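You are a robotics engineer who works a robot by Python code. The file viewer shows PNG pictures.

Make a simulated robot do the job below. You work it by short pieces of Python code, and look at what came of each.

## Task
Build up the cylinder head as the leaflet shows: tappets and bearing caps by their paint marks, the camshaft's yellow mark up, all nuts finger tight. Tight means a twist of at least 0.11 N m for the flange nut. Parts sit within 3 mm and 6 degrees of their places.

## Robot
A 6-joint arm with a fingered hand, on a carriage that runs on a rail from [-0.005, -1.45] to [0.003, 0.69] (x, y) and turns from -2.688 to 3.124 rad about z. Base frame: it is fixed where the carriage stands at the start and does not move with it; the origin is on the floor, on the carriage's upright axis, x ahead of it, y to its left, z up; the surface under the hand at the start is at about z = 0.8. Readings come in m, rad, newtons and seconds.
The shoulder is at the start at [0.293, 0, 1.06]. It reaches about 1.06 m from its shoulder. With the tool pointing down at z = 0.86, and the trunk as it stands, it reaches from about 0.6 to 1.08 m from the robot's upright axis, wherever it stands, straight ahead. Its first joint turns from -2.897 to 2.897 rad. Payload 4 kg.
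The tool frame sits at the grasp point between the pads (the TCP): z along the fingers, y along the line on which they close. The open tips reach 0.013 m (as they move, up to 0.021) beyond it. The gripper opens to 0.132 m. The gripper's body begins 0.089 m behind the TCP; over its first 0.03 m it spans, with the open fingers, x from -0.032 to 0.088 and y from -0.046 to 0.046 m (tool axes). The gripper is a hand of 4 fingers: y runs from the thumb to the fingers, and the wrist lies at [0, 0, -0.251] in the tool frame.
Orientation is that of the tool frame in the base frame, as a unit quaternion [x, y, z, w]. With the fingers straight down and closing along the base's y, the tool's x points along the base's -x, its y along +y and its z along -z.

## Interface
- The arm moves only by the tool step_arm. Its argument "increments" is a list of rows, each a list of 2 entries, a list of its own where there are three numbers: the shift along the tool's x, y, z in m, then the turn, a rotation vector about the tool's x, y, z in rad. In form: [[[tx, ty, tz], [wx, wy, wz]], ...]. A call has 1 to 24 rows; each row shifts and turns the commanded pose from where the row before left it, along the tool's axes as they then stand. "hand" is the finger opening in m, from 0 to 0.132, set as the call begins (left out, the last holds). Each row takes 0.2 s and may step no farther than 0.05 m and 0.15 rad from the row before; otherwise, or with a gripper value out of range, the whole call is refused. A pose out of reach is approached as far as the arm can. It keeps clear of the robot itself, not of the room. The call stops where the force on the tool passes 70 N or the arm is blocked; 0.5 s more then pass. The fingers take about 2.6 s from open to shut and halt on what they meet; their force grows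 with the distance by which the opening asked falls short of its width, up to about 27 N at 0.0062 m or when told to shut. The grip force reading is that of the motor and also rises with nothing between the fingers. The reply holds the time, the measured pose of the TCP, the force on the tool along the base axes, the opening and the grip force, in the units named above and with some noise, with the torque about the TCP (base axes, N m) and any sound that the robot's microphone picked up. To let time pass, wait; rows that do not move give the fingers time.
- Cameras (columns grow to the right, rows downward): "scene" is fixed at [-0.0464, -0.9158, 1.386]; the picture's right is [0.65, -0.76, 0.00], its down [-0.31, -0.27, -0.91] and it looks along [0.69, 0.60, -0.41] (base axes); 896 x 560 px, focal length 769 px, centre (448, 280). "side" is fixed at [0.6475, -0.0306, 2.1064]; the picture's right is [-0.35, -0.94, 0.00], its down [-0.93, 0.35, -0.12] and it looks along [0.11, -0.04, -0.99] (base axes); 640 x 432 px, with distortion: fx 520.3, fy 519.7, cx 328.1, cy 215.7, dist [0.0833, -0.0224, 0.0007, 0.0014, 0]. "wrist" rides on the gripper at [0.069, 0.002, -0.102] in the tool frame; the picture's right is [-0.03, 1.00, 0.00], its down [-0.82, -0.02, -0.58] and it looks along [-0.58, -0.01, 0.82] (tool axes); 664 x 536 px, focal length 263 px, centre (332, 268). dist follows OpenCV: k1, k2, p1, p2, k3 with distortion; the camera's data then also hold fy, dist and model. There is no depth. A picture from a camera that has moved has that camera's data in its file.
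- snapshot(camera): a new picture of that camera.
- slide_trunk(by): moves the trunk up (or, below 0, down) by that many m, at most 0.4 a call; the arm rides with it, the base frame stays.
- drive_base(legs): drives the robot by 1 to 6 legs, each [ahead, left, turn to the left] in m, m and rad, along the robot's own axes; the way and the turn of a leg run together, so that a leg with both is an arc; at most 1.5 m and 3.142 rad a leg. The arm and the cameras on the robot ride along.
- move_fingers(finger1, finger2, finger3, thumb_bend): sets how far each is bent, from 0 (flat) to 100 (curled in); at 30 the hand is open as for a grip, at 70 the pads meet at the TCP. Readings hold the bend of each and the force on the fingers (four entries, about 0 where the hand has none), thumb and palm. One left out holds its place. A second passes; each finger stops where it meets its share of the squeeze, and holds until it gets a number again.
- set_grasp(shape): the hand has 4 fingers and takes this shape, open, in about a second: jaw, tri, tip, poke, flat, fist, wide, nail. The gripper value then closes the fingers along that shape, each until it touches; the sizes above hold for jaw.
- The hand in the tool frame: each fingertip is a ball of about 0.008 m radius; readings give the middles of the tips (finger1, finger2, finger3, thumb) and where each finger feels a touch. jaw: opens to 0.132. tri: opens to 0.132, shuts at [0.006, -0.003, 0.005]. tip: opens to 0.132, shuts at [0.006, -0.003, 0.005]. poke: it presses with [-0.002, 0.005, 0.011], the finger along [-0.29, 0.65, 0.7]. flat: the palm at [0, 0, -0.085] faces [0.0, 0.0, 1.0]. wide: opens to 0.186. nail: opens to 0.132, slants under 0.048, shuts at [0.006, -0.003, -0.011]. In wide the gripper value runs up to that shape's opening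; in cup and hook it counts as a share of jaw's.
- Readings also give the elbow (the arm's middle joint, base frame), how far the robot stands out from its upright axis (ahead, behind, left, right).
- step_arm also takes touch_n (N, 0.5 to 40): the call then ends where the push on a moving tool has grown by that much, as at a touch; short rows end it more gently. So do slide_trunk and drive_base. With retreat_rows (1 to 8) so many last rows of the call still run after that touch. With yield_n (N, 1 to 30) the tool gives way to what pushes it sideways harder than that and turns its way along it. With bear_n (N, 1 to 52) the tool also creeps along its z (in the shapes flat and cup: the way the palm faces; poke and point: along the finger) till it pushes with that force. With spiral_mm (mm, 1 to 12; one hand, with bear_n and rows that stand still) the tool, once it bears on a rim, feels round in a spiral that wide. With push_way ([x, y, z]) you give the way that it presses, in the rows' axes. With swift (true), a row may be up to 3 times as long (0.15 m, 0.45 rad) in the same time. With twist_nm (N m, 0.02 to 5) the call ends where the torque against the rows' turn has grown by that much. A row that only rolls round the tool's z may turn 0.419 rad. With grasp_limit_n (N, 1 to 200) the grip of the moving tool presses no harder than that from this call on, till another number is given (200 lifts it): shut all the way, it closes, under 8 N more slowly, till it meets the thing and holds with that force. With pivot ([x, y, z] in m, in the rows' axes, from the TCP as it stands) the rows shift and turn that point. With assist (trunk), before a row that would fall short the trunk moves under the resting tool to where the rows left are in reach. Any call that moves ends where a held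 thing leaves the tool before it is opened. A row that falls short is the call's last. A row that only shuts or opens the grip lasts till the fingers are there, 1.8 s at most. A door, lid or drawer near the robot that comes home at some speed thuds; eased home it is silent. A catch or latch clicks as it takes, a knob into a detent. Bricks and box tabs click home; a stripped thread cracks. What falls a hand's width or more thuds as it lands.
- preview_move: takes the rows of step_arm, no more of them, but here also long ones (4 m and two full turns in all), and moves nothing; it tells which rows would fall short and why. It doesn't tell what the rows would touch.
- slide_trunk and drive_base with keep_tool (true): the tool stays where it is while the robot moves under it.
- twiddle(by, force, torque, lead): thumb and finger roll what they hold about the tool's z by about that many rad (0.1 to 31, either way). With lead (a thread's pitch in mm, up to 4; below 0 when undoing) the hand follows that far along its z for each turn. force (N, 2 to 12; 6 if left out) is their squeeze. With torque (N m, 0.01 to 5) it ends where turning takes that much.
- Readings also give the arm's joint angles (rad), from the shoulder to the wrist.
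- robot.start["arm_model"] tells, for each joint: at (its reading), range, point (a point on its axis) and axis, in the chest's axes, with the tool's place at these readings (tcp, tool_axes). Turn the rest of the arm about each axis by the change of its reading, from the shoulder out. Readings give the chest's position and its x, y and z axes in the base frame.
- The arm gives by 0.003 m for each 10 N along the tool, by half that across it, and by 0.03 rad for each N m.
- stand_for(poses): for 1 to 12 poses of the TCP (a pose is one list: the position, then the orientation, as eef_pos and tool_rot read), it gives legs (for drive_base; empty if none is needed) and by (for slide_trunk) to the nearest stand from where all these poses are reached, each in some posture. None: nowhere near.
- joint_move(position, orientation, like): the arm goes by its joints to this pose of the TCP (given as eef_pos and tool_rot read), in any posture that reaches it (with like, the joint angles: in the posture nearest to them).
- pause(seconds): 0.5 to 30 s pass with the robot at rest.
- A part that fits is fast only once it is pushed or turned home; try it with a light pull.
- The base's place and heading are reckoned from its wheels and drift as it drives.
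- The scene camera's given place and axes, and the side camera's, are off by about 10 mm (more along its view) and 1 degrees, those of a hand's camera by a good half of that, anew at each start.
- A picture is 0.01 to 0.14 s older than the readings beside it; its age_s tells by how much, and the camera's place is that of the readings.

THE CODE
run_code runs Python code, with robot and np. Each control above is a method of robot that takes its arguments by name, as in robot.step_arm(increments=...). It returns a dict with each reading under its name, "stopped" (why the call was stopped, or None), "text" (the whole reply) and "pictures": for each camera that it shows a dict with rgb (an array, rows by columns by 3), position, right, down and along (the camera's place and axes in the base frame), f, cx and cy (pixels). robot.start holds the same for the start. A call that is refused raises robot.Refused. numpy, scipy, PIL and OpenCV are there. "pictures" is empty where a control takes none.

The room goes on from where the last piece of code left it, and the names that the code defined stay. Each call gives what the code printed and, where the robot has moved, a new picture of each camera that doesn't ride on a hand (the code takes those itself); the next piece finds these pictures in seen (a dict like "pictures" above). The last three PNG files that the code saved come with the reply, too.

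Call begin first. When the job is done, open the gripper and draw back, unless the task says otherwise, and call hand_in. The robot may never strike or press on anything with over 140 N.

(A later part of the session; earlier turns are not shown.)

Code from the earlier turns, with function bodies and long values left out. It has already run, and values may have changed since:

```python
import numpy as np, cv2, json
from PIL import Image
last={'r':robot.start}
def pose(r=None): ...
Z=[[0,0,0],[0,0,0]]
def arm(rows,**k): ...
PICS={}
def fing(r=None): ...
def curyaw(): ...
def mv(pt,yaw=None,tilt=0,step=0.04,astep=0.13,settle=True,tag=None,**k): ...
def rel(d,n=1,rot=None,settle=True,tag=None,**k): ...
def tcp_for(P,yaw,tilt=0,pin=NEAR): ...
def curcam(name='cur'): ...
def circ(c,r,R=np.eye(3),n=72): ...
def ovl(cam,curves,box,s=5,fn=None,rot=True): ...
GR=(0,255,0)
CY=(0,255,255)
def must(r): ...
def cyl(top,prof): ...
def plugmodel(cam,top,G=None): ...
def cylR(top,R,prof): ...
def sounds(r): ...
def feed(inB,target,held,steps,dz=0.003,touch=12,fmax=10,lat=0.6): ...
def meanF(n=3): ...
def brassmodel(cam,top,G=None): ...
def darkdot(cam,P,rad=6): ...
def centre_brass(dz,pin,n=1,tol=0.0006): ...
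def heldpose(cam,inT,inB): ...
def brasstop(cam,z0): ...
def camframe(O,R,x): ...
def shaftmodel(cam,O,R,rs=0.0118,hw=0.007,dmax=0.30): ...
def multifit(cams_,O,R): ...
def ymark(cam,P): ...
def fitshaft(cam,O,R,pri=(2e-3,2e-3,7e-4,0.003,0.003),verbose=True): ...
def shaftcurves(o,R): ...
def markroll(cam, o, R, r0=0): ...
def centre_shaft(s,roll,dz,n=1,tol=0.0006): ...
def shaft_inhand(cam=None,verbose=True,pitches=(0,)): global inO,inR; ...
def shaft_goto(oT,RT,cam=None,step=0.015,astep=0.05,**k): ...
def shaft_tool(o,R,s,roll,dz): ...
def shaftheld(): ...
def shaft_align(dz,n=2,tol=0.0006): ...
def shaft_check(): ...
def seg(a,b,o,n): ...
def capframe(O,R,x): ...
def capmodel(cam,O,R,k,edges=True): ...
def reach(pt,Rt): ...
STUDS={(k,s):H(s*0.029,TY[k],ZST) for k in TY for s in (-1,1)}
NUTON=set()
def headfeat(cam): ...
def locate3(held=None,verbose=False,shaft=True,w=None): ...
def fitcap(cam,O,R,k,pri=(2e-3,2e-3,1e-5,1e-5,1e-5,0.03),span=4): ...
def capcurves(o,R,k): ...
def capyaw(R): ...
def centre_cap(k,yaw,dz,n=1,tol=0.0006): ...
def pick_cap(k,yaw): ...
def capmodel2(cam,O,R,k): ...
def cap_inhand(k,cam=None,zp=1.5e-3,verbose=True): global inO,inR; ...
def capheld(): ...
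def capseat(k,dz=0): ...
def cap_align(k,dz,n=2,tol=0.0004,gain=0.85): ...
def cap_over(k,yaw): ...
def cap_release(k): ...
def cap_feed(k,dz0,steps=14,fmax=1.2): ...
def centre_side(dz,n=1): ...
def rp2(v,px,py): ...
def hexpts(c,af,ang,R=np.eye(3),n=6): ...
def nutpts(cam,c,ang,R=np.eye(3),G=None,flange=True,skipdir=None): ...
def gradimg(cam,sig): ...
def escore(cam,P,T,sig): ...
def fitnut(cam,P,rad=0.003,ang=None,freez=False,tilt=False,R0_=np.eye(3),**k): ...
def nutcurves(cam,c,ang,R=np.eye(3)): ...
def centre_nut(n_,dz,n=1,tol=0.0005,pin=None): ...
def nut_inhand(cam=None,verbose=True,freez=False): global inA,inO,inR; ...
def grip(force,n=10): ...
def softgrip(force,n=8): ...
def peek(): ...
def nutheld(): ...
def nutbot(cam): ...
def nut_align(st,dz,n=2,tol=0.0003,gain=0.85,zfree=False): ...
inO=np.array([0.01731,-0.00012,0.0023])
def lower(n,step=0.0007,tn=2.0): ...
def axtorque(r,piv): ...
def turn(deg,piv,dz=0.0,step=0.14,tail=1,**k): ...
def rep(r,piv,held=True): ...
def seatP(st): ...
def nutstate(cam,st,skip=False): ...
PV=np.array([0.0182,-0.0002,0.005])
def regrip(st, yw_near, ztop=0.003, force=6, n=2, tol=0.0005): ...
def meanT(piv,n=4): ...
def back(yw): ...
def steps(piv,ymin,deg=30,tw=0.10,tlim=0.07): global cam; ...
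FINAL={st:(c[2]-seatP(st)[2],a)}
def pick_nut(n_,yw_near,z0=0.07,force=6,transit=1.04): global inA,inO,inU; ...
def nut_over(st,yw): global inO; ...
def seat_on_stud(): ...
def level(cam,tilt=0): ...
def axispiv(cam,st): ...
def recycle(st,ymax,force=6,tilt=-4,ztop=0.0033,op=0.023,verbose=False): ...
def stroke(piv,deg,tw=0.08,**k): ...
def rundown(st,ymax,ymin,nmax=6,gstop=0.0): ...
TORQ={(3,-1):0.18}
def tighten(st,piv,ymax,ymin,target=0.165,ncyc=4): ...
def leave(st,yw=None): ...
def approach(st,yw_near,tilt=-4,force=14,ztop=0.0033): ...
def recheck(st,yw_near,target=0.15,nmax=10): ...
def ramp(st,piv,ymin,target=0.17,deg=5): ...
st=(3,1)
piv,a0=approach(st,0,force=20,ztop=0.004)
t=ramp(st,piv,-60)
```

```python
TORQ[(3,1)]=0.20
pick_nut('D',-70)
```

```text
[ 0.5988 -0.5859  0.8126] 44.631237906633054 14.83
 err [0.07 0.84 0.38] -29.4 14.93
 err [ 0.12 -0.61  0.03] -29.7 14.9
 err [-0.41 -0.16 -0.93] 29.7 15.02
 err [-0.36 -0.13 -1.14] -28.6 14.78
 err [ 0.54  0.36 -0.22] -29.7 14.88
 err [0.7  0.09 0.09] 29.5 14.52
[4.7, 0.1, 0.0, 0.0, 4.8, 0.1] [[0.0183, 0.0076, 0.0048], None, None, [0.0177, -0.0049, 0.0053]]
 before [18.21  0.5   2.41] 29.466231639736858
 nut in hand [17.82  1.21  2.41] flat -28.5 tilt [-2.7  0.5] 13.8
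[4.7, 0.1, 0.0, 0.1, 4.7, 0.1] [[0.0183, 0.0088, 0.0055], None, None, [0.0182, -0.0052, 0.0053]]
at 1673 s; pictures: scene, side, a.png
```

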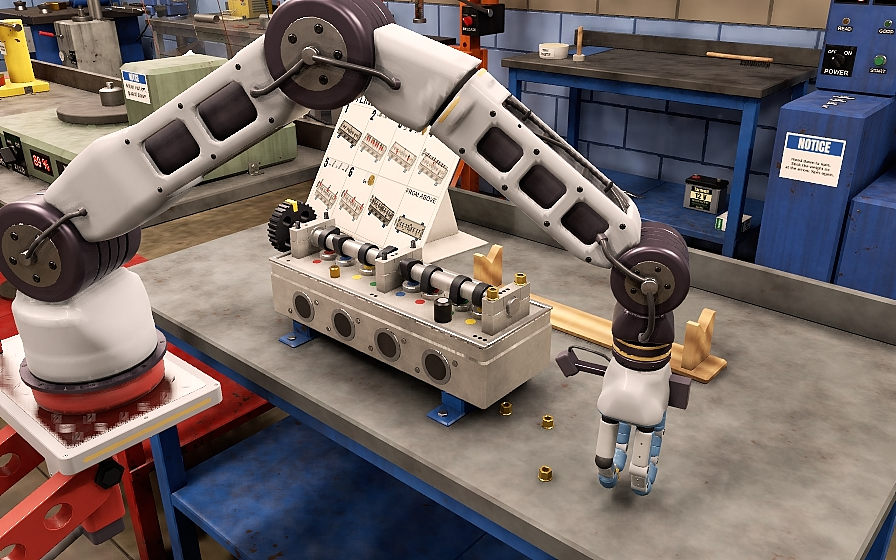

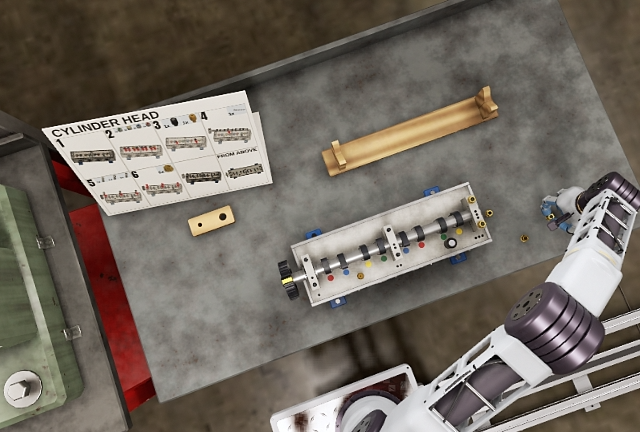

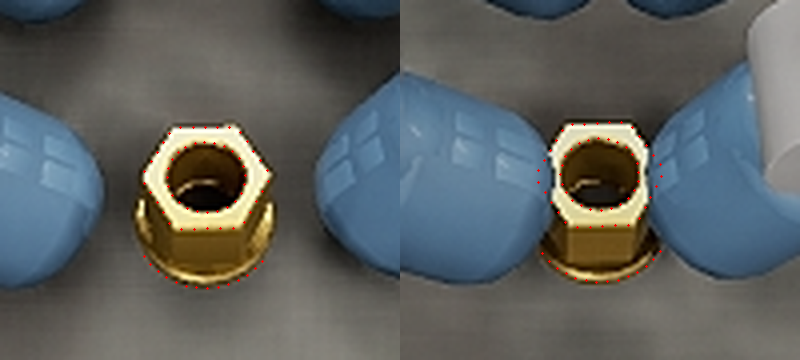

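```python
def nut_over(st,yw):
    global inO
    p,R=pose(); must(rel([0,0,1.04-p[2]],n=6,settle=False))
    must(mv(tcp_for(STUDS[st]+[0,0,0.055],yw,0,inO),yw,0)); cam,c,a,R=nut_inhand(); inO=cam['tR'].T@(c-cam['tp'])
    nut_align(st,0.02,n=1); level(locate3(held=nutheld())); cam=nut_align(st,0.007,n=1)
    _,c,a,R=nut_inhand(cam); inO=0.5*(inO+cam['tR'].T@(c-cam['tp']))
    cam=nut_align(st,0.002,n=4,tol=0.0005,gain=0.7)
    _,c,a,R=nut_inhand(cam); print(last['r']['finger forces'])
    cv=nutcurves(cam,c,a,R)+[(circ(STUDS[st]-[0,0,0.0098],0.004,np.eye(3)),CY),(circ(STUDS[(st[0],-st[1])],0.004,np.eye(3)),GR)]
    ovl(cam,cv,(200,160,460,300),5,fn='b.png')
    return cam,np.linalg.norm((STUDS[st]-nutbot(cam))[:2])
st=(2,-1); cam,e=nut_over(st,-90)
if e<0.0009: cam,d=seat_on_stud()
```

```text
nut in hand [17.63  1.24  2.41] flat -28.4 tilt [-2.2 -0.7] 11.0
 nut err [ -2.02   0.22 -20.94] [-0.07 -0.34] (96, 131, 0.22)
 nut err [-1.29 -0.13 -3.54] [-0.15 -0.33] (99, 136, 0.24)
 nut err [ -1.28  -0.12 -16.53] [-0.15 -0.33] (99, 135, 0.24)
 nut err [ 0.43 -0.1  -3.48] [-0.09 -0.35] (107, 130, 0.14)
 nut in hand [17.74  1.24  2.41] flat 29.2 tilt [-2.1 -0.2] 11.85
 nut err [ 0.44 -0.15 -8.5 ] [-0.09 -0.35] (108, 133, 0.13)
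 nut err [ 0.24  0.27 -2.67] [-0.13 -0.46] (123, 142, 0.13)
 nut err [ 0.13  0.25 -0.46] [-0.1  -0.38] (110, 140, 0.14)
 nut in hand [17.74  1.24  2.41] flat 29.0 tilt [-2.1 -0.2] 13.0
[4.4, 0.1, 0.1, 0.0, 4.5, 0.0]
 stop False bot [ 0.25 -0.11 -3.9 ] F [-0.17  0.41 -0.14] []
 stop True bot [-0.01  0.04 -5.58] F [0.18 0.92 1.57] []
 nut in hand [17.73  1.24  2.41] flat 28.8 tilt [-1.6  1.3] 12.78
[5.5, 0.0, 0.1, 0.1, 5.1, 0.0] [[0.0176, 0.0082, 0.0047], None, None, [0.0181, -0.006, 0.0052]]
at 1687 s; pictures: scene, side, b.png, a.png
```

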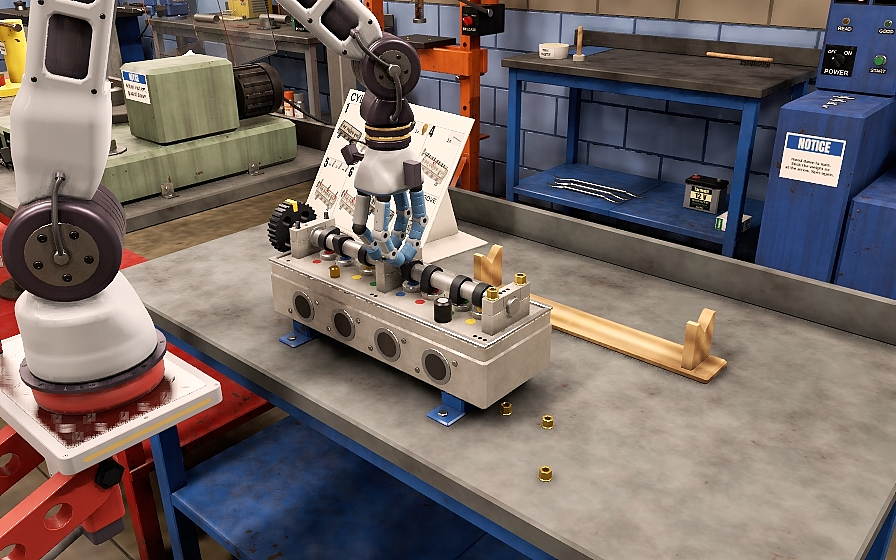

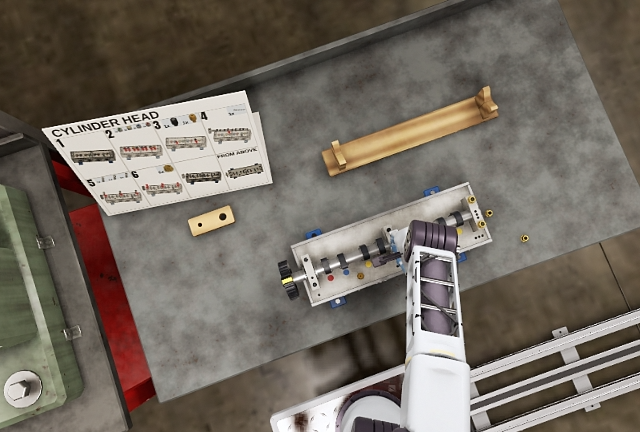

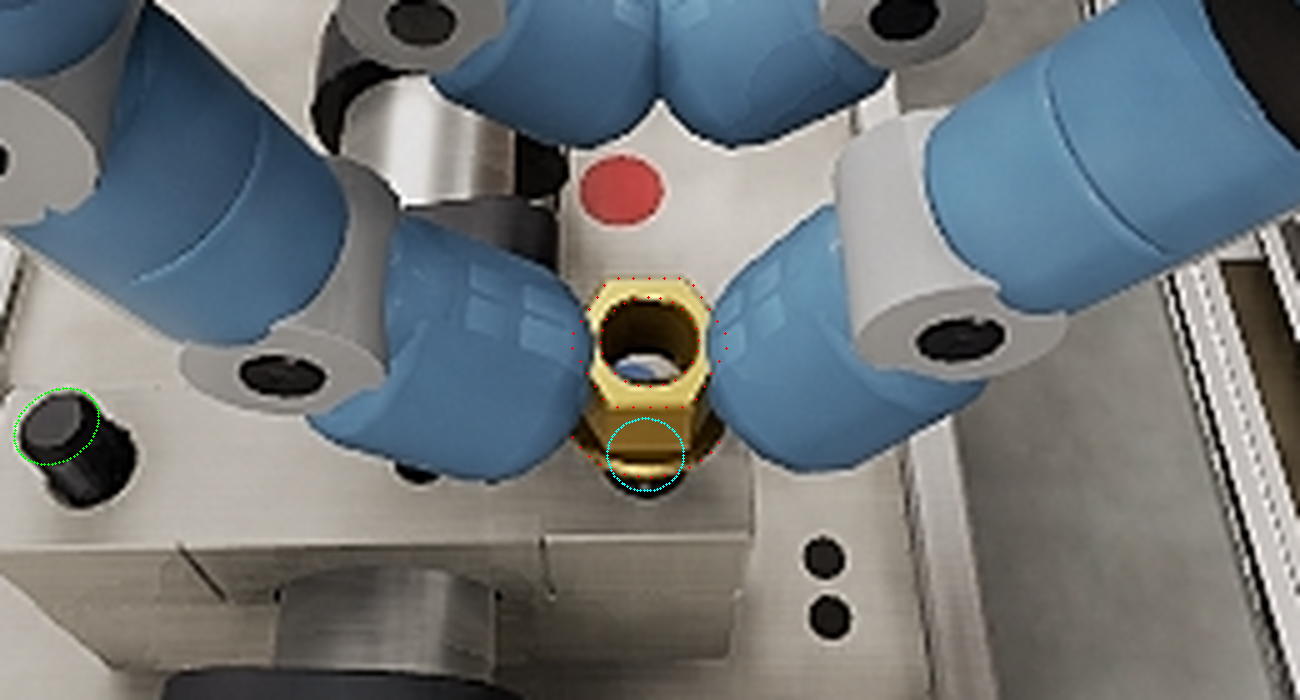

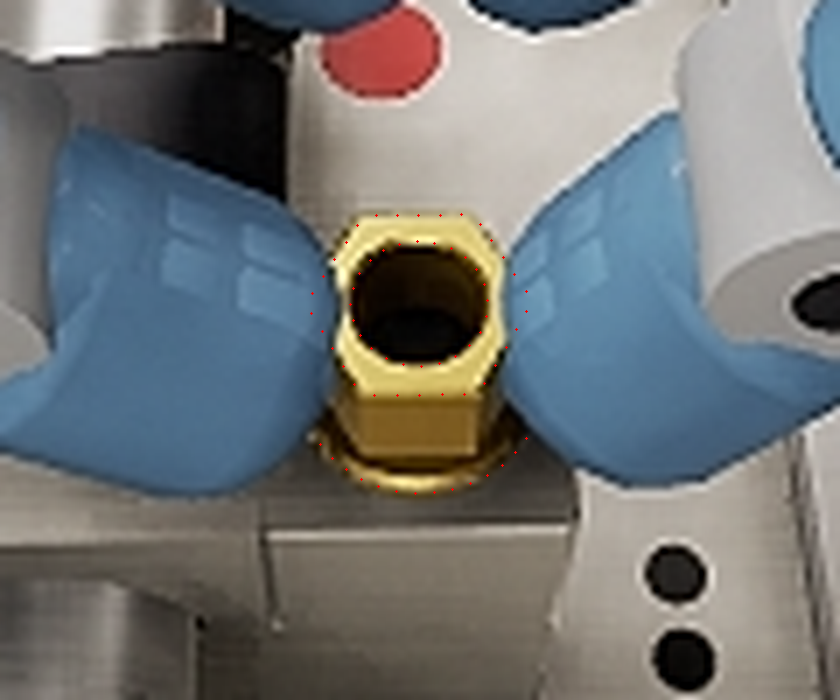

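```python
CUM={}
def recycle(st,ymax,force=6,tilt=-4,ztop=0.0037,op=0.023):
    y0=curyaw(); r=arm([Z,Z],hand=op)
    if max(r['finger forces'])>1: r=arm([Z,Z])
    k=np.floor((ymax-y0-3)/60); yp=y0+3+60*k
    r=must(turn(y0-yp,PV,dz=-0.0005))
    cam=locate3(held=nutheld()); level(cam,tilt); cam=locate3(held=nutheld()); c,a=nutstate(cam,st)
    yw=yp+((a-yp+30)%60-30)
    if yw>ymax+8: yw-=60
    d=curyaw()-yw
    if abs(d)>2.5: must(turn(d,PV))
    zt=max(c[2],seatP(st)[2]-0.0006)
    for i in range(3):
        cam=locate3(held=nutheld()); P=np.array([*STUDS[st][:2],zt]); e=P-(cam['tp']+cam['tR']@np.array([PV[0],PV[1],ztop]))
        if (np.linalg.norm(e[:2])<0.0007 and abs(e[2])<0.0005) or i==2: break
        rel(e*0.75,touch_n=5)
    if np.linalg.norm(e)>0.002: raise RuntimeError('off centre %s'%e)
    arm([Z,Z],hand=0.015,grasp_limit_n=force); r=softgrip(force); ff=r['finger forces']
    C=CUM[st]; C['tot']+=C['pend']+((C['a']-a-C['pend']+30)%60-30); C['a']=a; C['pend']=0
    print('   total %.0f; grip at yaw %.1f (pred %.1f) err'%(C['tot'],curyaw(),yp),np.round(e*1000,1),ff[0],ff[4],r['wrist_force'])
    if min(ff[0],ff[4])<0.4*force: raise RuntimeError('weak grip')
    PICS['rg']=ovl(cam,nutcurves(cam,c,a),(285,185,375,275),3)
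    return axispiv(cam,st),c[2]-seatP(st)[2],a
def stroke(piv,deg,tw=0.08,**k):
    y0=curyaw(); r=turn(deg,piv,dz=0.00125*deg/360 if 'bear_n' not in k else 0,twist_nm=tw,**k); ff=r['finger forces']; CUM[st]['pend']+=y0-curyaw()-3
    print('   turned to %.1f'%curyaw(),'F',r['wrist_force'],'Tax %.3f'%axtorque(r,piv),ff[0],ff[4],(r['stopped'] or '')[:70],sounds(r)); return r
def rundown(st,ymax,ymin,nmax=6,upto=1410):
    ims=[]; done=False
    for k in range(nmax):
        piv,gap,a=recycle(st,ymax); ims.append(PICS['rg']); deg=min(curyaw()-ymin,upto-CUM[st]['tot'])
        if deg<12: done=True; break
        r=stroke(piv,deg)
        if r['stopped'] or np.hypot(*r['wrist_force'][:2])>7 or abs(r['wrist_force'][2])>6: break
    Image.fromarray(np.hstack(ims[-6:])).save('a.png'); return piv,done
def start(deg):
    cam,c,a,R=nut_inhand(locate3(held=nutheld())); CUM[st]=dict(tot=0,a=a,pend=0); NUTON.add(st)
    return stroke(axispiv(cam,st),deg,bear_n=2)
r=start(175)
if not r['stopped']: piv,done=rundown(st,-80,-265,9); print(done)
```

```text
nut in hand [17.72  1.28  2.41] flat 29.9 tilt [-1.5  1.3] 12.68
   turned to -265.5 F [-0.3, 0.0, 1.7] Tax 0.035 5.9 5.8  []
  nut gap 3.81 mm ang 39.9 lat 0.12 score 13.0
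   total 170; grip at yaw -82.0 (pred -82.5) err [0.  0.3 0.3] 4.7 4.2 [0.8, 0.5, 0.9]
   turned to -264.8 F [0.3, -0.2, 0.1] Tax -0.035 5.2 4.9  []
  nut gap 3.07 mm ang 41.2 lat 0.14 score 12.8
   total 348; grip at yaw -79.0 (pred -81.8) err [-0.5  0.1  0.3] 5.7 5.9 [-1.3, -0.2, 0.1]
Traceback (most recent call last):
  File "code126", line 32, in rundown
    r=stroke(piv,deg)
  File "code126", line 25, in stroke
    y0=curyaw(); r=turn(deg,piv,dz=0.00125*deg/360 if 'bear_n' not in k else 0,twist_nm=tw,**k); ff=r['finger forces']; CUM[st]['pend']+=y0-curyaw()-3
                   ~~~~^^^^^^^^^^^^^^^^^^^^^^^^^^^^^^^^^^^^^^^^^^^^^^^^^^^^^^^^^^^^^^^^^^^^^^^^
  File "code105", line 7, in turn
    r=arm(rows,pivot=list(map(float,piv)),**k)
  File "code5", line 6, in arm
    r=robot.step_arm(increments=rows,**k); last['r']=r; return r
Refused: the rows must be a list of 1 to 24 entries
at 1718 s; pictures: scene, side
```

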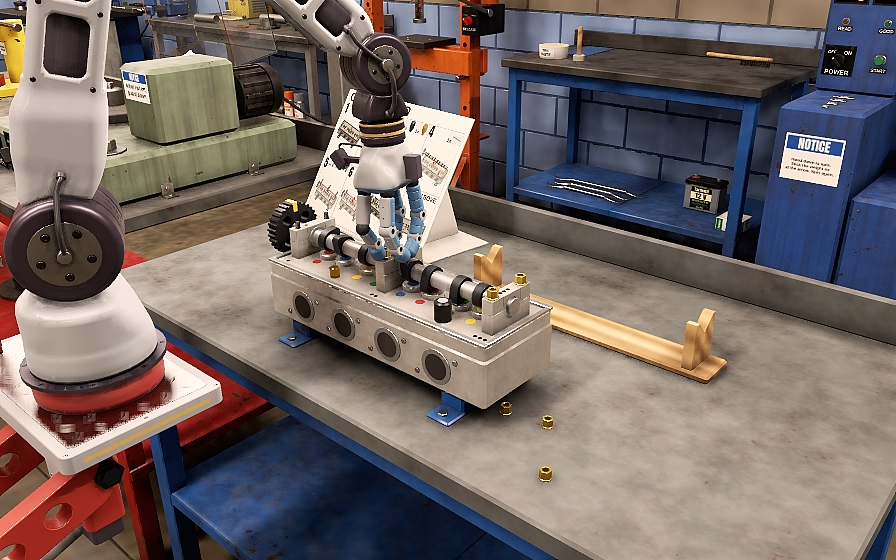

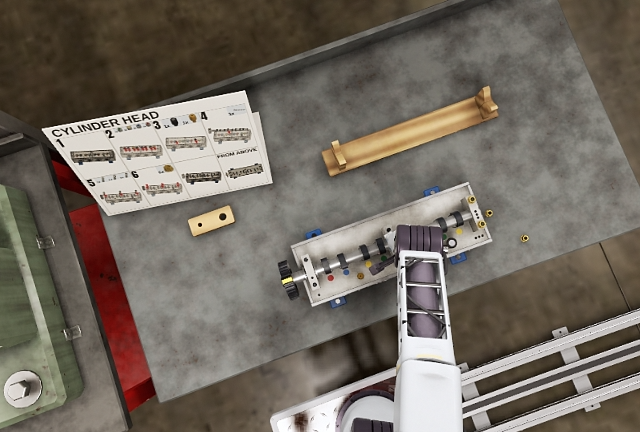

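```python
def turn(deg,piv,dz=0.0,step=0.147,tail=1,**k):
    p,R=pose(); n=int(max(1,np.ceil(abs(np.radians(deg))/step))); ax=R.T@np.array([0,0,-1.0])
    rows=[[list(map(float,ax*dz/n)),list(map(float,ax*np.radians(deg)/n))]]*n+[Z]*tail
    while rows:
        r=arm(rows[:24],pivot=list(map(float,piv)),**k); rows=rows[24:]
        if r['stopped']: break
    return r
piv=axispiv(locate3(held=nutheld()),st); r=stroke(piv,curyaw()+265)
if not r['stopped']: piv,done=rundown(st,-76,-265,8); print(done)
```

```text
turned to -265.1 F [-1.3, 0.8, 0.0] Tax 0.012 6.5 5.7  []
  nut gap 2.37 mm ang 40.0 lat 0.14 score 12.9
   total 530; grip at yaw -81.9 (pred -82.1) err [ 0.2 -0.   0.4] 5.9 7.0 [-1.6, -0.5, 0.5]
   turned to -265.4 F [0.4, 3.0, -0.1] Tax 0.029 6.3 6.9  []
  nut gap 1.77 mm ang 38.5 lat 0.04 score 12.8
   total 711; grip at yaw -82.4 (pred -82.4) err [-0.3 -0.  -0.3] 5.5 5.8 [-0.4, -0.4, -1.3]
   turned to -265.2 F [0.5, 1.8, -0.1] Tax 0.018 5.7 6.2  []
  nut gap 1.08 mm ang 41.5 lat 0.22 score 12.6
   total 888; grip at yaw -78.5 (pred -82.2) err [0.3 0.1 0.4] 4.8 4.5 [0.7, 0.5, 0.0]
   turned to -265.0 F [-1.3, 2.3, 0.0] Tax 0.050 5.2 4.8  []
  nut gap 0.53 mm ang 41.2 lat 0.09 score 12.8
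   total 1068; grip at yaw -79.0 (pred -82.0) err [-0.1  0.6 -0.1] 4.7 5.1 [0.0, 0.3, -0.5]
   turned to -264.7 F [0.7, 1.2, -0.6] Tax 0.025 4.7 5.8  []
  nut gap -0.09 mm ang 40.8 lat 0.16 score 13.2
   total 1249; grip at yaw -81.5 (pred -81.7) err [ 0.6 -0.6  0.4] 6.6 6.4 [-1.2, 0.3, 0.2]
   turned to -242.6 F [1.1, 2.2, 0.1] Tax -0.014 5.8 7.2  []
  nut gap -1.12 mm ang 2.1 lat 0.26 score 10.2
   total 1408; grip at yaw -119.8 (pred -119.6) err [-0.1  0.  -0.1] 5.7 5.6 [-0.6, -1.0, 0.4]
True
at 1810 s; pictures: scene, side, a.png
```

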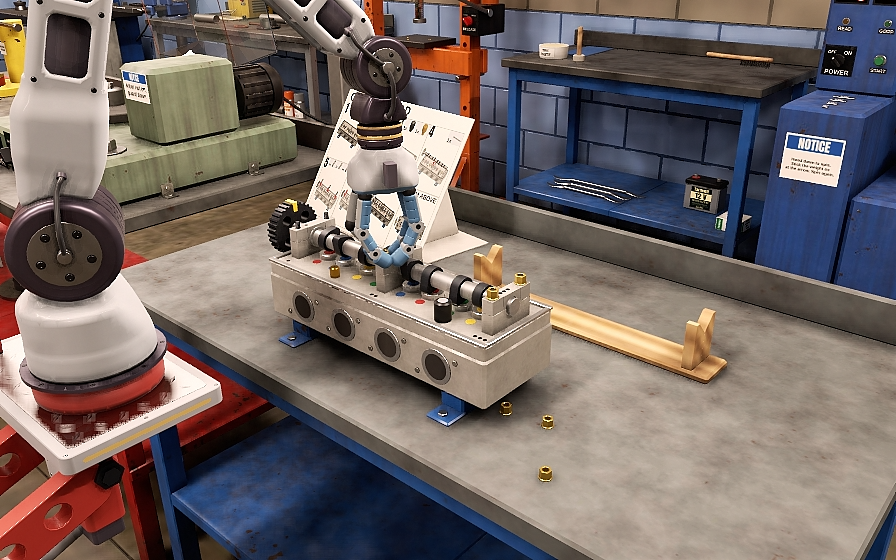

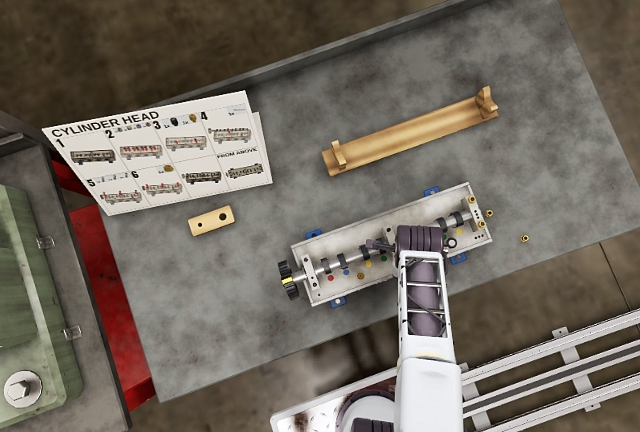

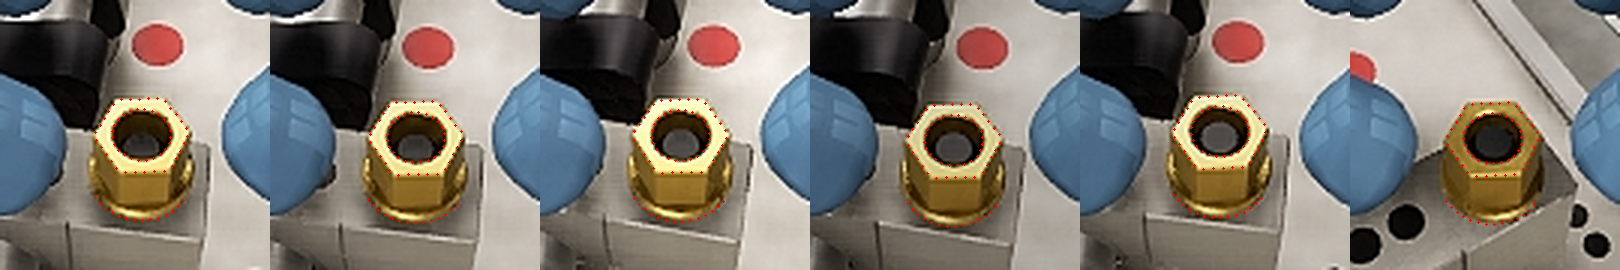

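```python
def ramp(st,piv,ymin,target=0.17):
    t,F=meanT(piv,3); print('   T0 %.3f'%t,np.round(F,1)); y0=curyaw()
    while curyaw()-4>ymin:
        deg=min(curyaw()-ymin,12 if t<0.07 else 6)
        r=turn(deg,piv,step=0.055); snd=sounds(r); t,F=meanT(piv,3 if t<0.06 else 5); ff=last['r']['finger forces']
        print('   yaw %.1f hand total %.0f T %.3f'%(curyaw(),CUM[st]['tot']+y0-curyaw(),t),np.round(F,1),ff[0],ff[4],(r['stopped'] or '')[:60],snd)
        if snd or r['stopped'] or np.hypot(*F[:2])>9: CUM[st]['pend']+=y0-curyaw()-10; return None
        if t>target:
            t,F=meanT(piv,6); print('   confirm %.3f'%t)
            if t>target-0.005: CUM[st]['pend']+=y0-curyaw()-13; TORQ[st]=round(t,3); return t
    CUM[st]['pend']+=y0-curyaw()-3-60*max(t,0); return None
def finish(st):
    ovl(curcam(),[],(280,180,380,280),5,fn='a.png'); leave(st); a=FINAL[st][1]
    C=CUM[st]; C['tot']+=C['pend']+((C['a']-a-C['pend']+30)%60-30); C['a']=a; C['pend']=0; print('final total',round(C['tot']),TORQ.get(st))
softgrip(20); t=ramp(st,piv,-265)
if t: finish(st)
```

```text
T0 0.034 [-0.5  0.2  0. ]
   yaw -131.5 hand total 1419 T 0.020 [ 2.3 -1.9  0.2] 19.7 16.7  []
   yaw -143.6 hand total 1432 T 0.015 [-0.4  0.7 -0.5] 18.2 19.0  []
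   yaw -155.6 hand total 1444 T 0.039 [1.6 2.9 0.5] 17.9 19.7  []
   yaw -167.5 hand total 1455 T 0.062 [ 2.8  0.3 -0.4] 19.1 18.5  []
   yaw -179.4 hand total 1467 T 0.067 [ 2.7 -0.4  0. ] 19.7 18.7  []
   yaw -191.5 hand total 1479 T 0.121 [ 3.  -1.3 -0.2] 20.2 19.2  []
   yaw -197.5 hand total 1485 T 0.143 [ 3.2 -2.1  0.2] 20.8 19.0  []
   yaw -203.3 hand total 1491 T 0.149 [ 1.4 -0.8  0.3] 20.5 20.3  []
   yaw -209.3 hand total 1497 T 0.164 [ 0.4 -0.4  0.1] 20.9 20.9  []
   yaw -215.3 hand total 1503 T 0.203 [ 1.  -0.5  0.2] 21.0 21.3  []
   confirm 0.164
   yaw -221.5 hand total 1509 T 0.156 [-3.3  1.7 -0.1] 18.6 21.1  []
   yaw -227.8 hand total 1516 T 0.003 [-7.8  9.5  0.3] 18.1 18.3  []
at 1860 s; pictures: scene, side
```

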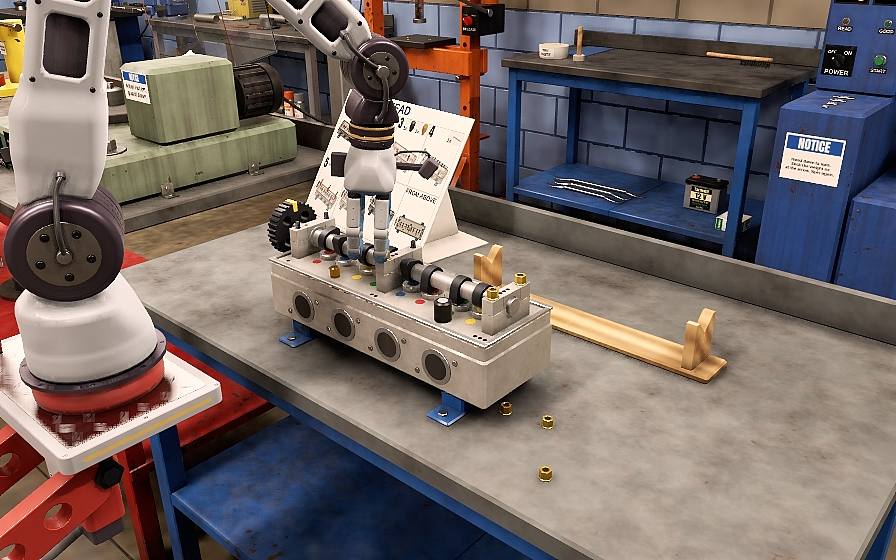

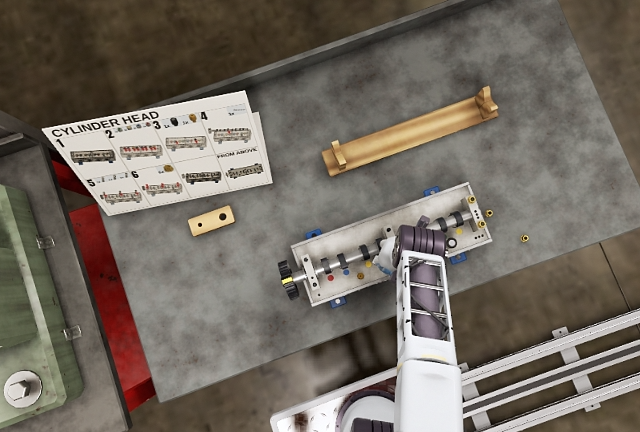

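```python
print(last['r']['text']); i1=ovl(curcam(),[],(280,180,380,280),6)
r=arm([Z,Z,Z],hand=0.026); fing(); print(r['wrist_force']); cam=locate3(held=nutheld()); c,a=nutstate(cam,st); i2=ovl(cam,nutcurves(cam,c,a),(280,180,380,280),6)
Image.fromarray(np.hstack([i1,i2])).save('a.png'); print(CUM[st])
```

```text
time: 1860.0
eef_pos: [0.6252, -0.1665, 0.9853]
tool_rot: [0.914, -0.405, -0.036, -0.017]
wrist_force: [-7.6, 9.3, -0.3]
mean force: [-7.87, 9.73, 0.01]
torque: [0.04, 0.07, 0.04]
width: 0.0061
grasp_force: 20.0
shape: tip
bend: [69.0, 72.0, 72.0, 67.0]
finger forces: [18.1, 0.1, 0.0, 0.1, 18.3, 0.0]
fingertips: [[0.018, 0.0106, 0.0051], [-0.0177, 0.0052, 0.0041], [-0.0181, -0.005, 0.0026], [0.019, -0.0112, 0.0033]]
touch: [[0.0212, 0.0062, 0.0046], -, -, [0.0217, -0.0074, 0.0044]]
joint angles: [0.485, 0.136, 0.0, 2.225, 0.04, 0.855, 1.888]
elbow: [0.377, -0.0439, 1.4757]
joints allow a turn about the tool's z of: [1.047, -4.887]
trunk travel left (down, up): [-0.375, 0.253]
robot x, y, heading: [-0.0019, 0.0001, -0.002]
stands out: [0.701, 0.3, 0.92, 1.681]
chest position: [0.2933, 0.002, 1.0596]
chest axes: [[1.0, 0.0001, 0.0002], [-0.0001, 1.0, -0.0003], [-0.0002, 0.0003, 1.0]]
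 w 0.0275 g 0.1 tip bend [62.0, 62.0, 62.0, 61.0] tips [[17.5, 21.2, 5.2], [-18.5, 20.8, 4.7], [-18.0, -21.1, 5.1], [19.4, -21.0, 5.5]] ff [0.1, 0.0, 0.1, 0.1, 0.0, 0.0]
[-0.1, -0.1, -0.7]
  nut gap -1.84 mm ang 40.2 lat 0.17 score 9.3
{'tot': np.float64(1407.5968694752664), 'a': np.float64(2.053103059423626), 'pend': np.float64(98.1234626846114)}
at 1863 s; pictures: scene, side, a.png
```

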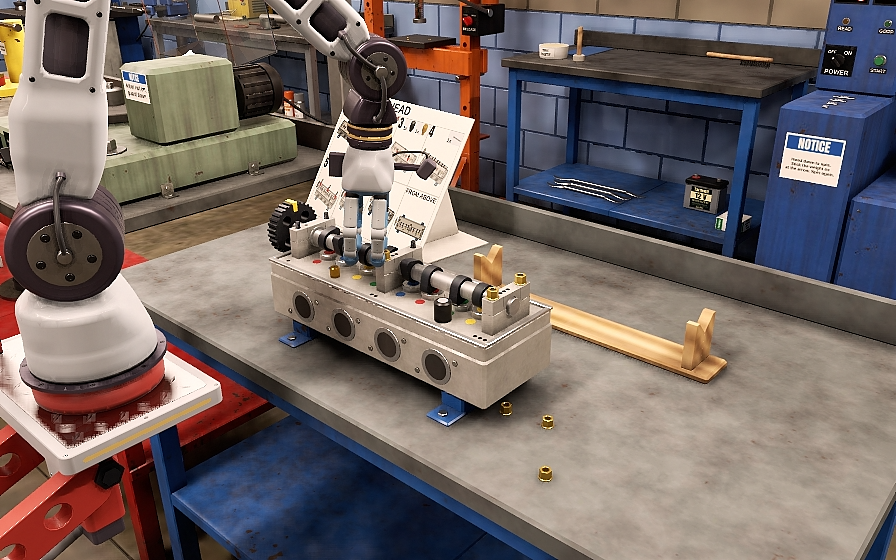

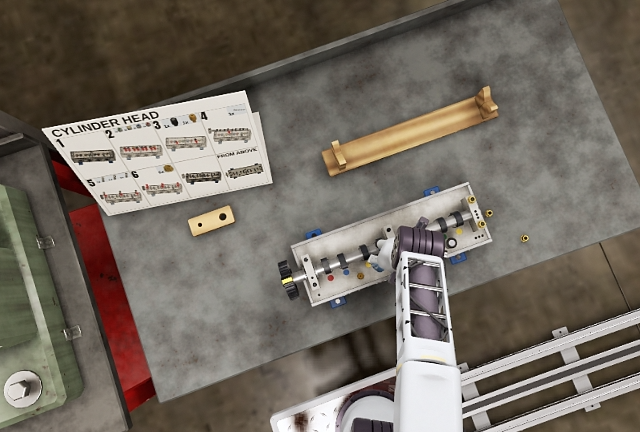

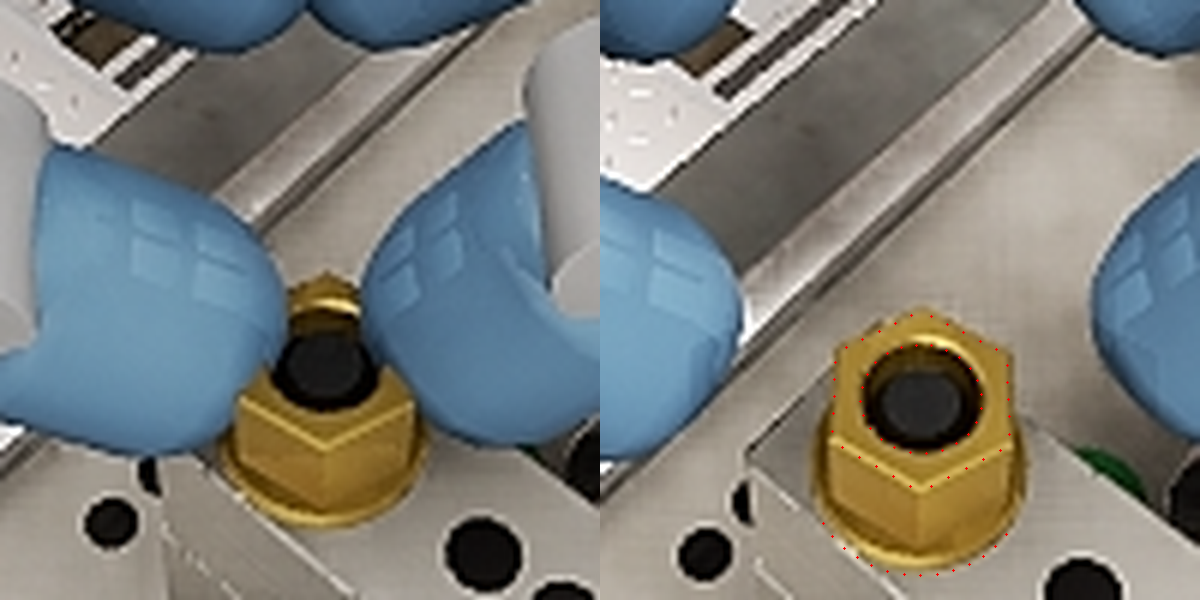

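```python
def recheck(st,yw_near,target=0.14,nmax=8,ztop=0.0037):
    piv,a0=approach(st,yw_near,force=20,ztop=ztop); t0,F=meanT(piv,3); print('   T0 %.3f'%t0); t=t0
    for i in range(nmax):
        r=turn(3 if t>0.07 else 4.5,piv,step=0.04); snd=sounds(r); t,F=meanT(piv,6); ff=last['r']['finger forces']
        print('   yaw %.1f T %.3f'%(curyaw(),t),np.round(F,1),ff[0],ff[4],(r['stopped'] or '')[:60],snd)
        if t>target or snd or r['stopped'] or np.hypot(*F[:2])>6: break
    leave(st); print('   nut turned by %.1f deg'%(-((FINAL[st][1]-a0+30)%60-30))); return t
must(rel([0,0,0.03],n=4,touch_n=5))
CHK={}; CHK[st]=recheck(st,-150)
```

```text
nut gap -1.22 mm ang 46.1 lat 0.26 score 9.3
  nut gap -1.25 mm ang 38.7 lat 0.30 score 10.2
   grip yaw -133.9 [16.5, 0.0, 0.0, 0.0, 16.1, 0.0] [1.2, -0.1, -0.1]
   T0 -0.041
   yaw -138.4 T 0.038 [-0.8  0.1 -0.1] 16.5 17.0  []
   yaw -142.9 T 0.077 [ 0.6 -0.7 -0.2] 17.5 16.2  []
   yaw -145.8 T 0.069 [-0.2  1.1  0.1] 16.5 17.7  []
   yaw -150.1 T 0.133 [-1.4  1.7 -0.3] 17.2 19.7  []
   yaw -153.2 T 0.170 [-1.6  1.2 -0.8] 17.8 19.9  []
  nut gap -1.10 mm ang 45.6 lat 0.07 score 9.8
   nut turned by -6.9 deg
at 1908 s; pictures: scene, side, b.png
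```

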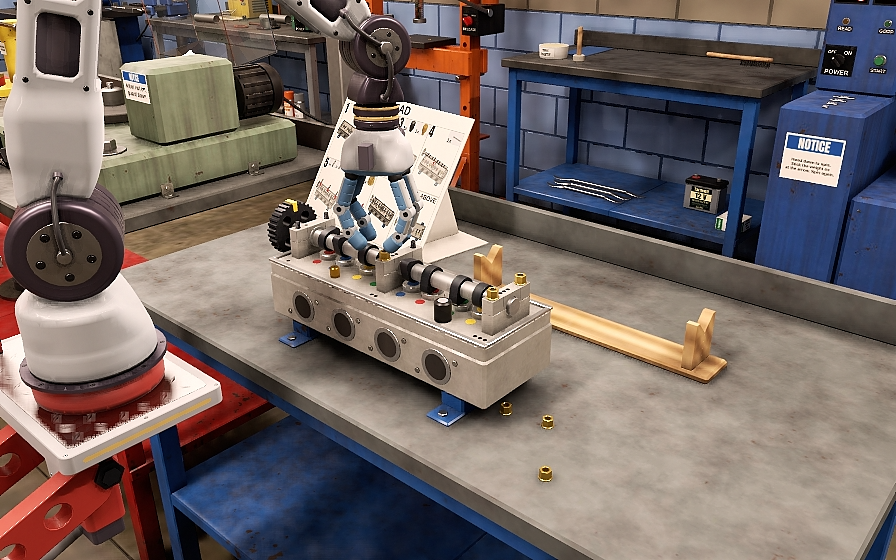

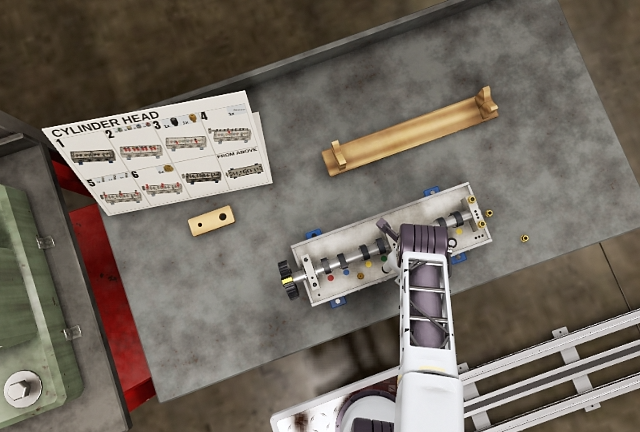

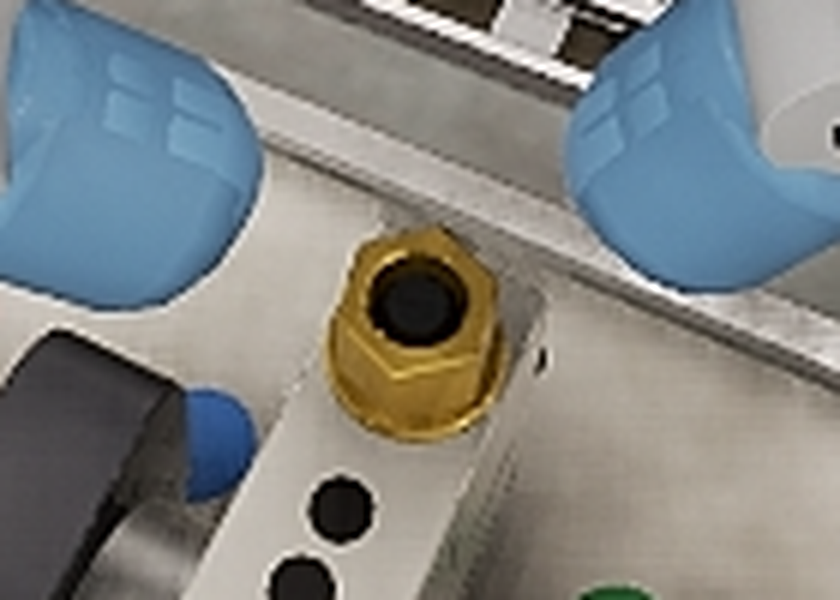

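```python
TORQ[st]=0.17
pick_nut('E',-90)
st=(2,1); cam,e=nut_over(st,38)
if e<0.0009: cam,d=seat_on_stud()
```

```text
[ 0.5698 -0.5143  0.8126] 24.663352477731653 14.7
 err [-0.5   0.29 -0.5 ] -29.1 14.72
 err [-0.1  -0.53  0.84] 29.7 14.45
 err [ 0.24  0.08 -0.52] 29.1 14.7
 err [ 0.3   0.11 -0.42] 29.2 14.85
 err [ 0.26 -0.14  0.1 ] 29.3 14.66
 err [ 0.69 -0.86  0.07] 28.0 14.42
 err [0.07 0.53 0.26] 28.3 14.64
[6.7, 0.1, 0.1, 0.1, 6.7, 0.0] [[0.0178, 0.0072, 0.0064], None, None, [0.0183, -0.0065, 0.0059]]
 before [18.84 -0.2   2.25] 28.27920197031488
 nut in hand [18.69  0.57  2.24] flat 28.4 tilt [-4.1  2.7] 13.59
[6.9, 0.1, 0.1, 0.0, 6.8, 0.0] [[0.0179, 0.0068, 0.0058], None, None, [0.0181, -0.0057, 0.0056]]
 nut in hand [18.75  0.53  2.24] flat 28.8 tilt [ 1.6 -2.9] 9.28
 nut err [ -2.31  -3.12 -25.35] [-0.31 -0.05] (124, 167, 0.24)
 nut err [-0.77  0.25 -4.02] [-0.25 -0.14] (151, 206, 0.22)
 nut err [ -0.77   0.24 -17.02] [-0.25 -0.14] (154, 207, 0.22)
 nut err [ 0.44 -0.78 -1.62] [-0.3  -0.13] (150, 197, 0.14)
 nut in hand [18.72  0.58  2.24] flat 28.6 tilt [ 2.4 -3.6] 9.96
 nut err [ 0.45 -0.81 -6.62] [-0.31 -0.13] (150, 198, 0.14)
 nut err [-0.31 -0.1  -1.99] [-0.26 -0.11] (151, 202, 0.23)
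 nut err [ 0.54  0.52 -1.06] [-0.35 -0.06] (143, 195, 0.14)
 nut err [ 1.08 -0.16  0.15] [-0.38 -0.07] (149, 201, 0.18)
 nut err [-0.24 -0.06  0.2 ] [-0.35 -0.09] (143, 196, 0.23)
 nut in hand [18.73  0.52  2.24] flat 28.7 tilt [ 1.6 -3.3] 9.64
[6.6, 0.0, 0.0, 0.0, 6.7, 0.0]
 stop True bot [ 0.14 -0.14 -2.29] F [-0.74 -1.35 -0.27] []
 stop True bot [ 0.02 -0.49 -3.68] F [-0.65 -2.15 -1.07] []
 stop True bot [ 0.06 -0.71 -4.28] F [-1.66 -1.44  0.73] []
 nut in hand [19.22  0.89  2.24] flat 29.0 tilt [ 0.8 -1.7] 9.95
[7.1, 0.0, 0.0, 0.0, 7.0, 0.1] [[0.0185, 0.007, 0.0047], None, None, [0.0191, -0.006, 0.006]]
at 1943 s; pictures: scene, side, b.png, a.png
```

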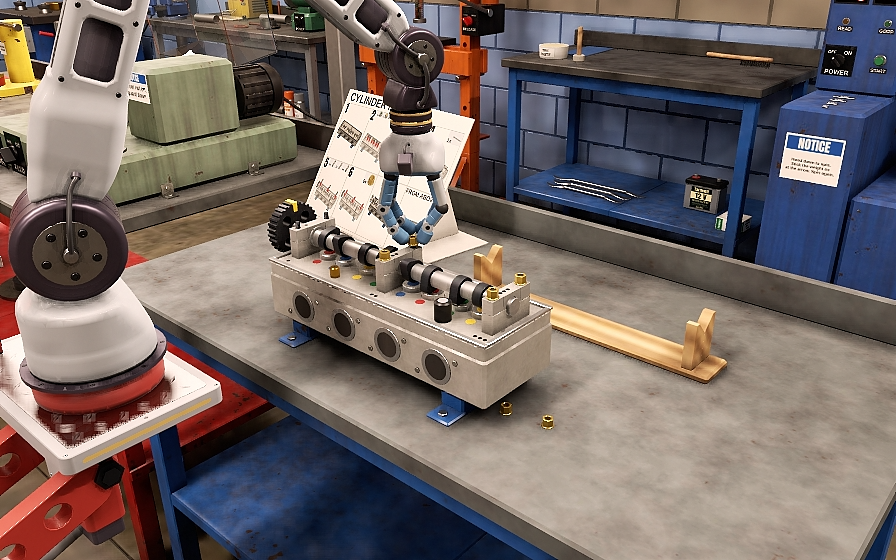

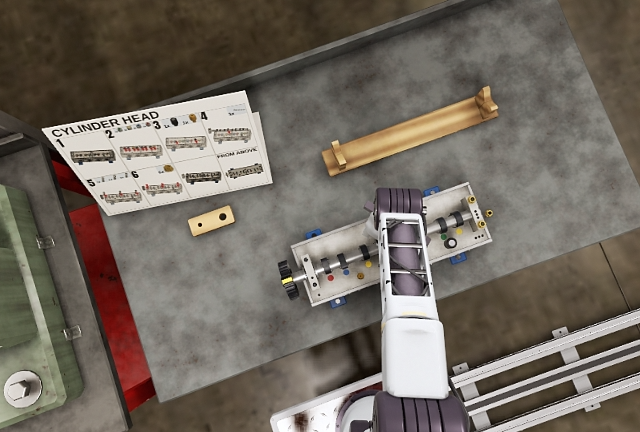

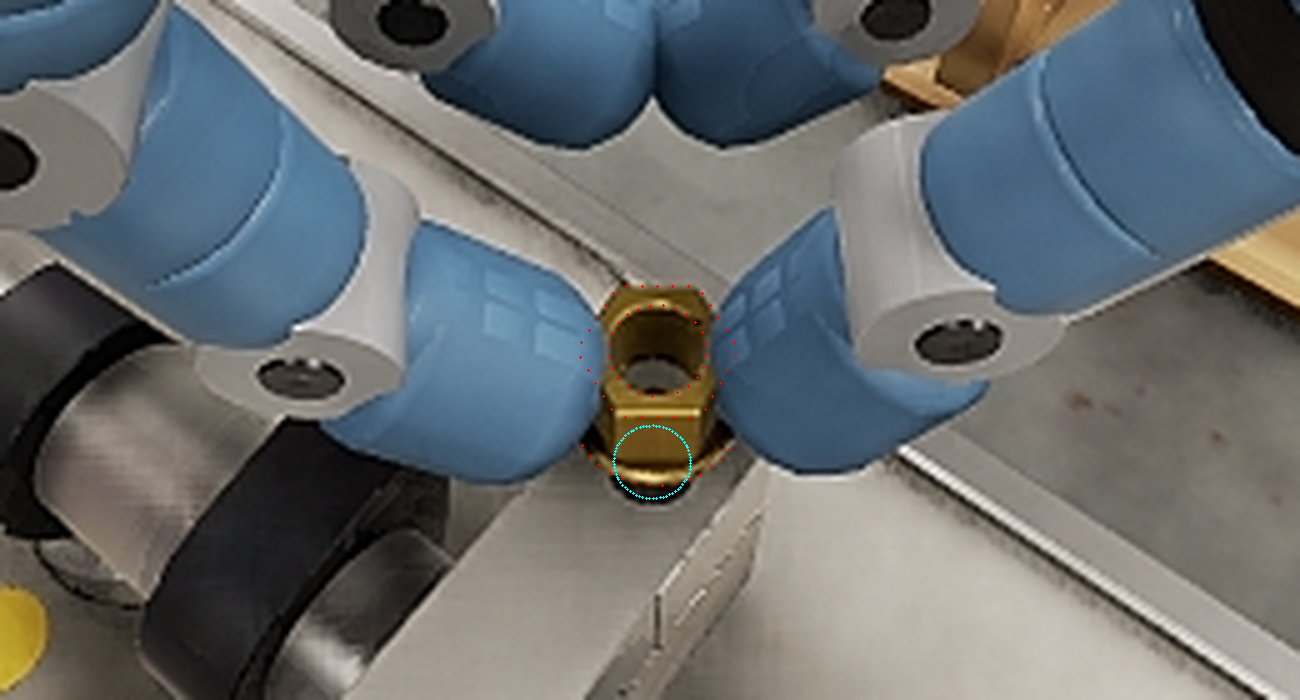

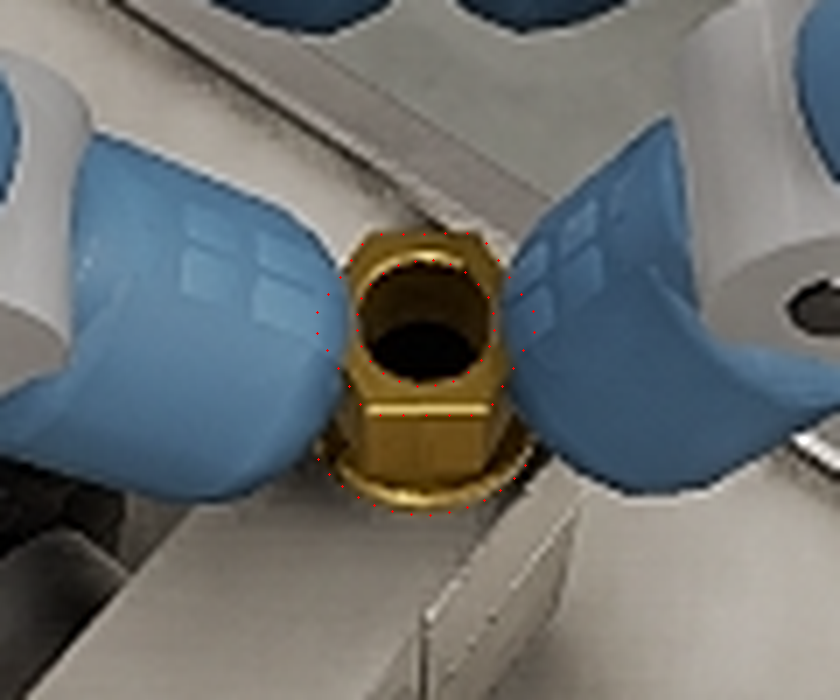

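```python
F=meanF(); rel([F[0]*0.0002,F[1]*0.0002,0]); cam=lower(4,0.0005,2.5)
r=start(120)
if not r['stopped']: piv,done=rundown(st,45,-83,6); print(done)
```

```text
stop True bot [-0.23 -1.   -4.31] F [-0.46 -0.25  1.06] []
 nut in hand [18.77  0.99  2.24] flat 29.0 tilt [ 1.6 -2.1] 10.68
   turned to -82.1 F [1.5, -3.1, 0.7] Tax 0.033 6.9 6.7  []
  nut gap 3.47 mm ang 42.7 lat -0.28 score 9.5
   total 115; grip at yaw 41.1 (pred 40.9) err [-0.1 -0.2 -0.2] 5.4 6.7 [1.1, -1.2, 0.1]
   turned to -82.8 F [0.1, -0.8, 0.0] Tax 0.020 6.1 6.6  []
  nut gap 3.19 mm ang 42.2 lat -0.28 score 9.7
   total 235; grip at yaw 40.3 (pred 40.2) err [0.3 0.  0.3] 6.2 5.4 [-0.4, 1.3, -0.1]
   turned to -83.3 F [-1.3, -1.2, 0.7] Tax -0.006 5.0 6.2  []
  nut gap 2.67 mm ang 41.9 lat -0.23 score 9.7
   total 355; grip at yaw 39.9 (pred 39.7) err [-0.1 -0.3 -0.4] 4.7 4.0 [-0.4, 1.0, -0.3]
   turned to -83.1 F [2.5, 0.9, -0.1] Tax 0.057 5.7 3.3  []
  nut gap 2.34 mm ang 43.9 lat -0.24 score 9.9
   total 473; grip at yaw 43.8 (pred 39.9) err [0.4 0.6 0.3] 6.2 6.0 [0.9, 1.3, 1.0]
   turned to -82.7 F [-2.1, -2.0, 0.0] Tax 0.040 5.5 7.3  []
  nut gap 1.66 mm ang 42.6 lat -0.25 score 9.6
   total 595; grip at yaw 40.0 (pred 40.3) err [-0.1  0.7  0.1] 6.5 6.6 [0.4, -0.3, 0.4]
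   turned to -83.1 F [-1.2, -0.7, 0.5] Tax 0.068 6.0 7.3  []
  nut gap 1.50 mm ang 41.5 lat -0.28 score 10.3
   total 716; grip at yaw 40.3 (pred 39.9) err [0.5 0.7 0.9] 6.2 7.1 [1.4, -1.1, 0.0]
   turned to -83.4 F [-1.4, -1.0, -0.7] Tax 0.004 6.0 8.0  []
False
at 2031 s; pictures: scene, side, a.png
```

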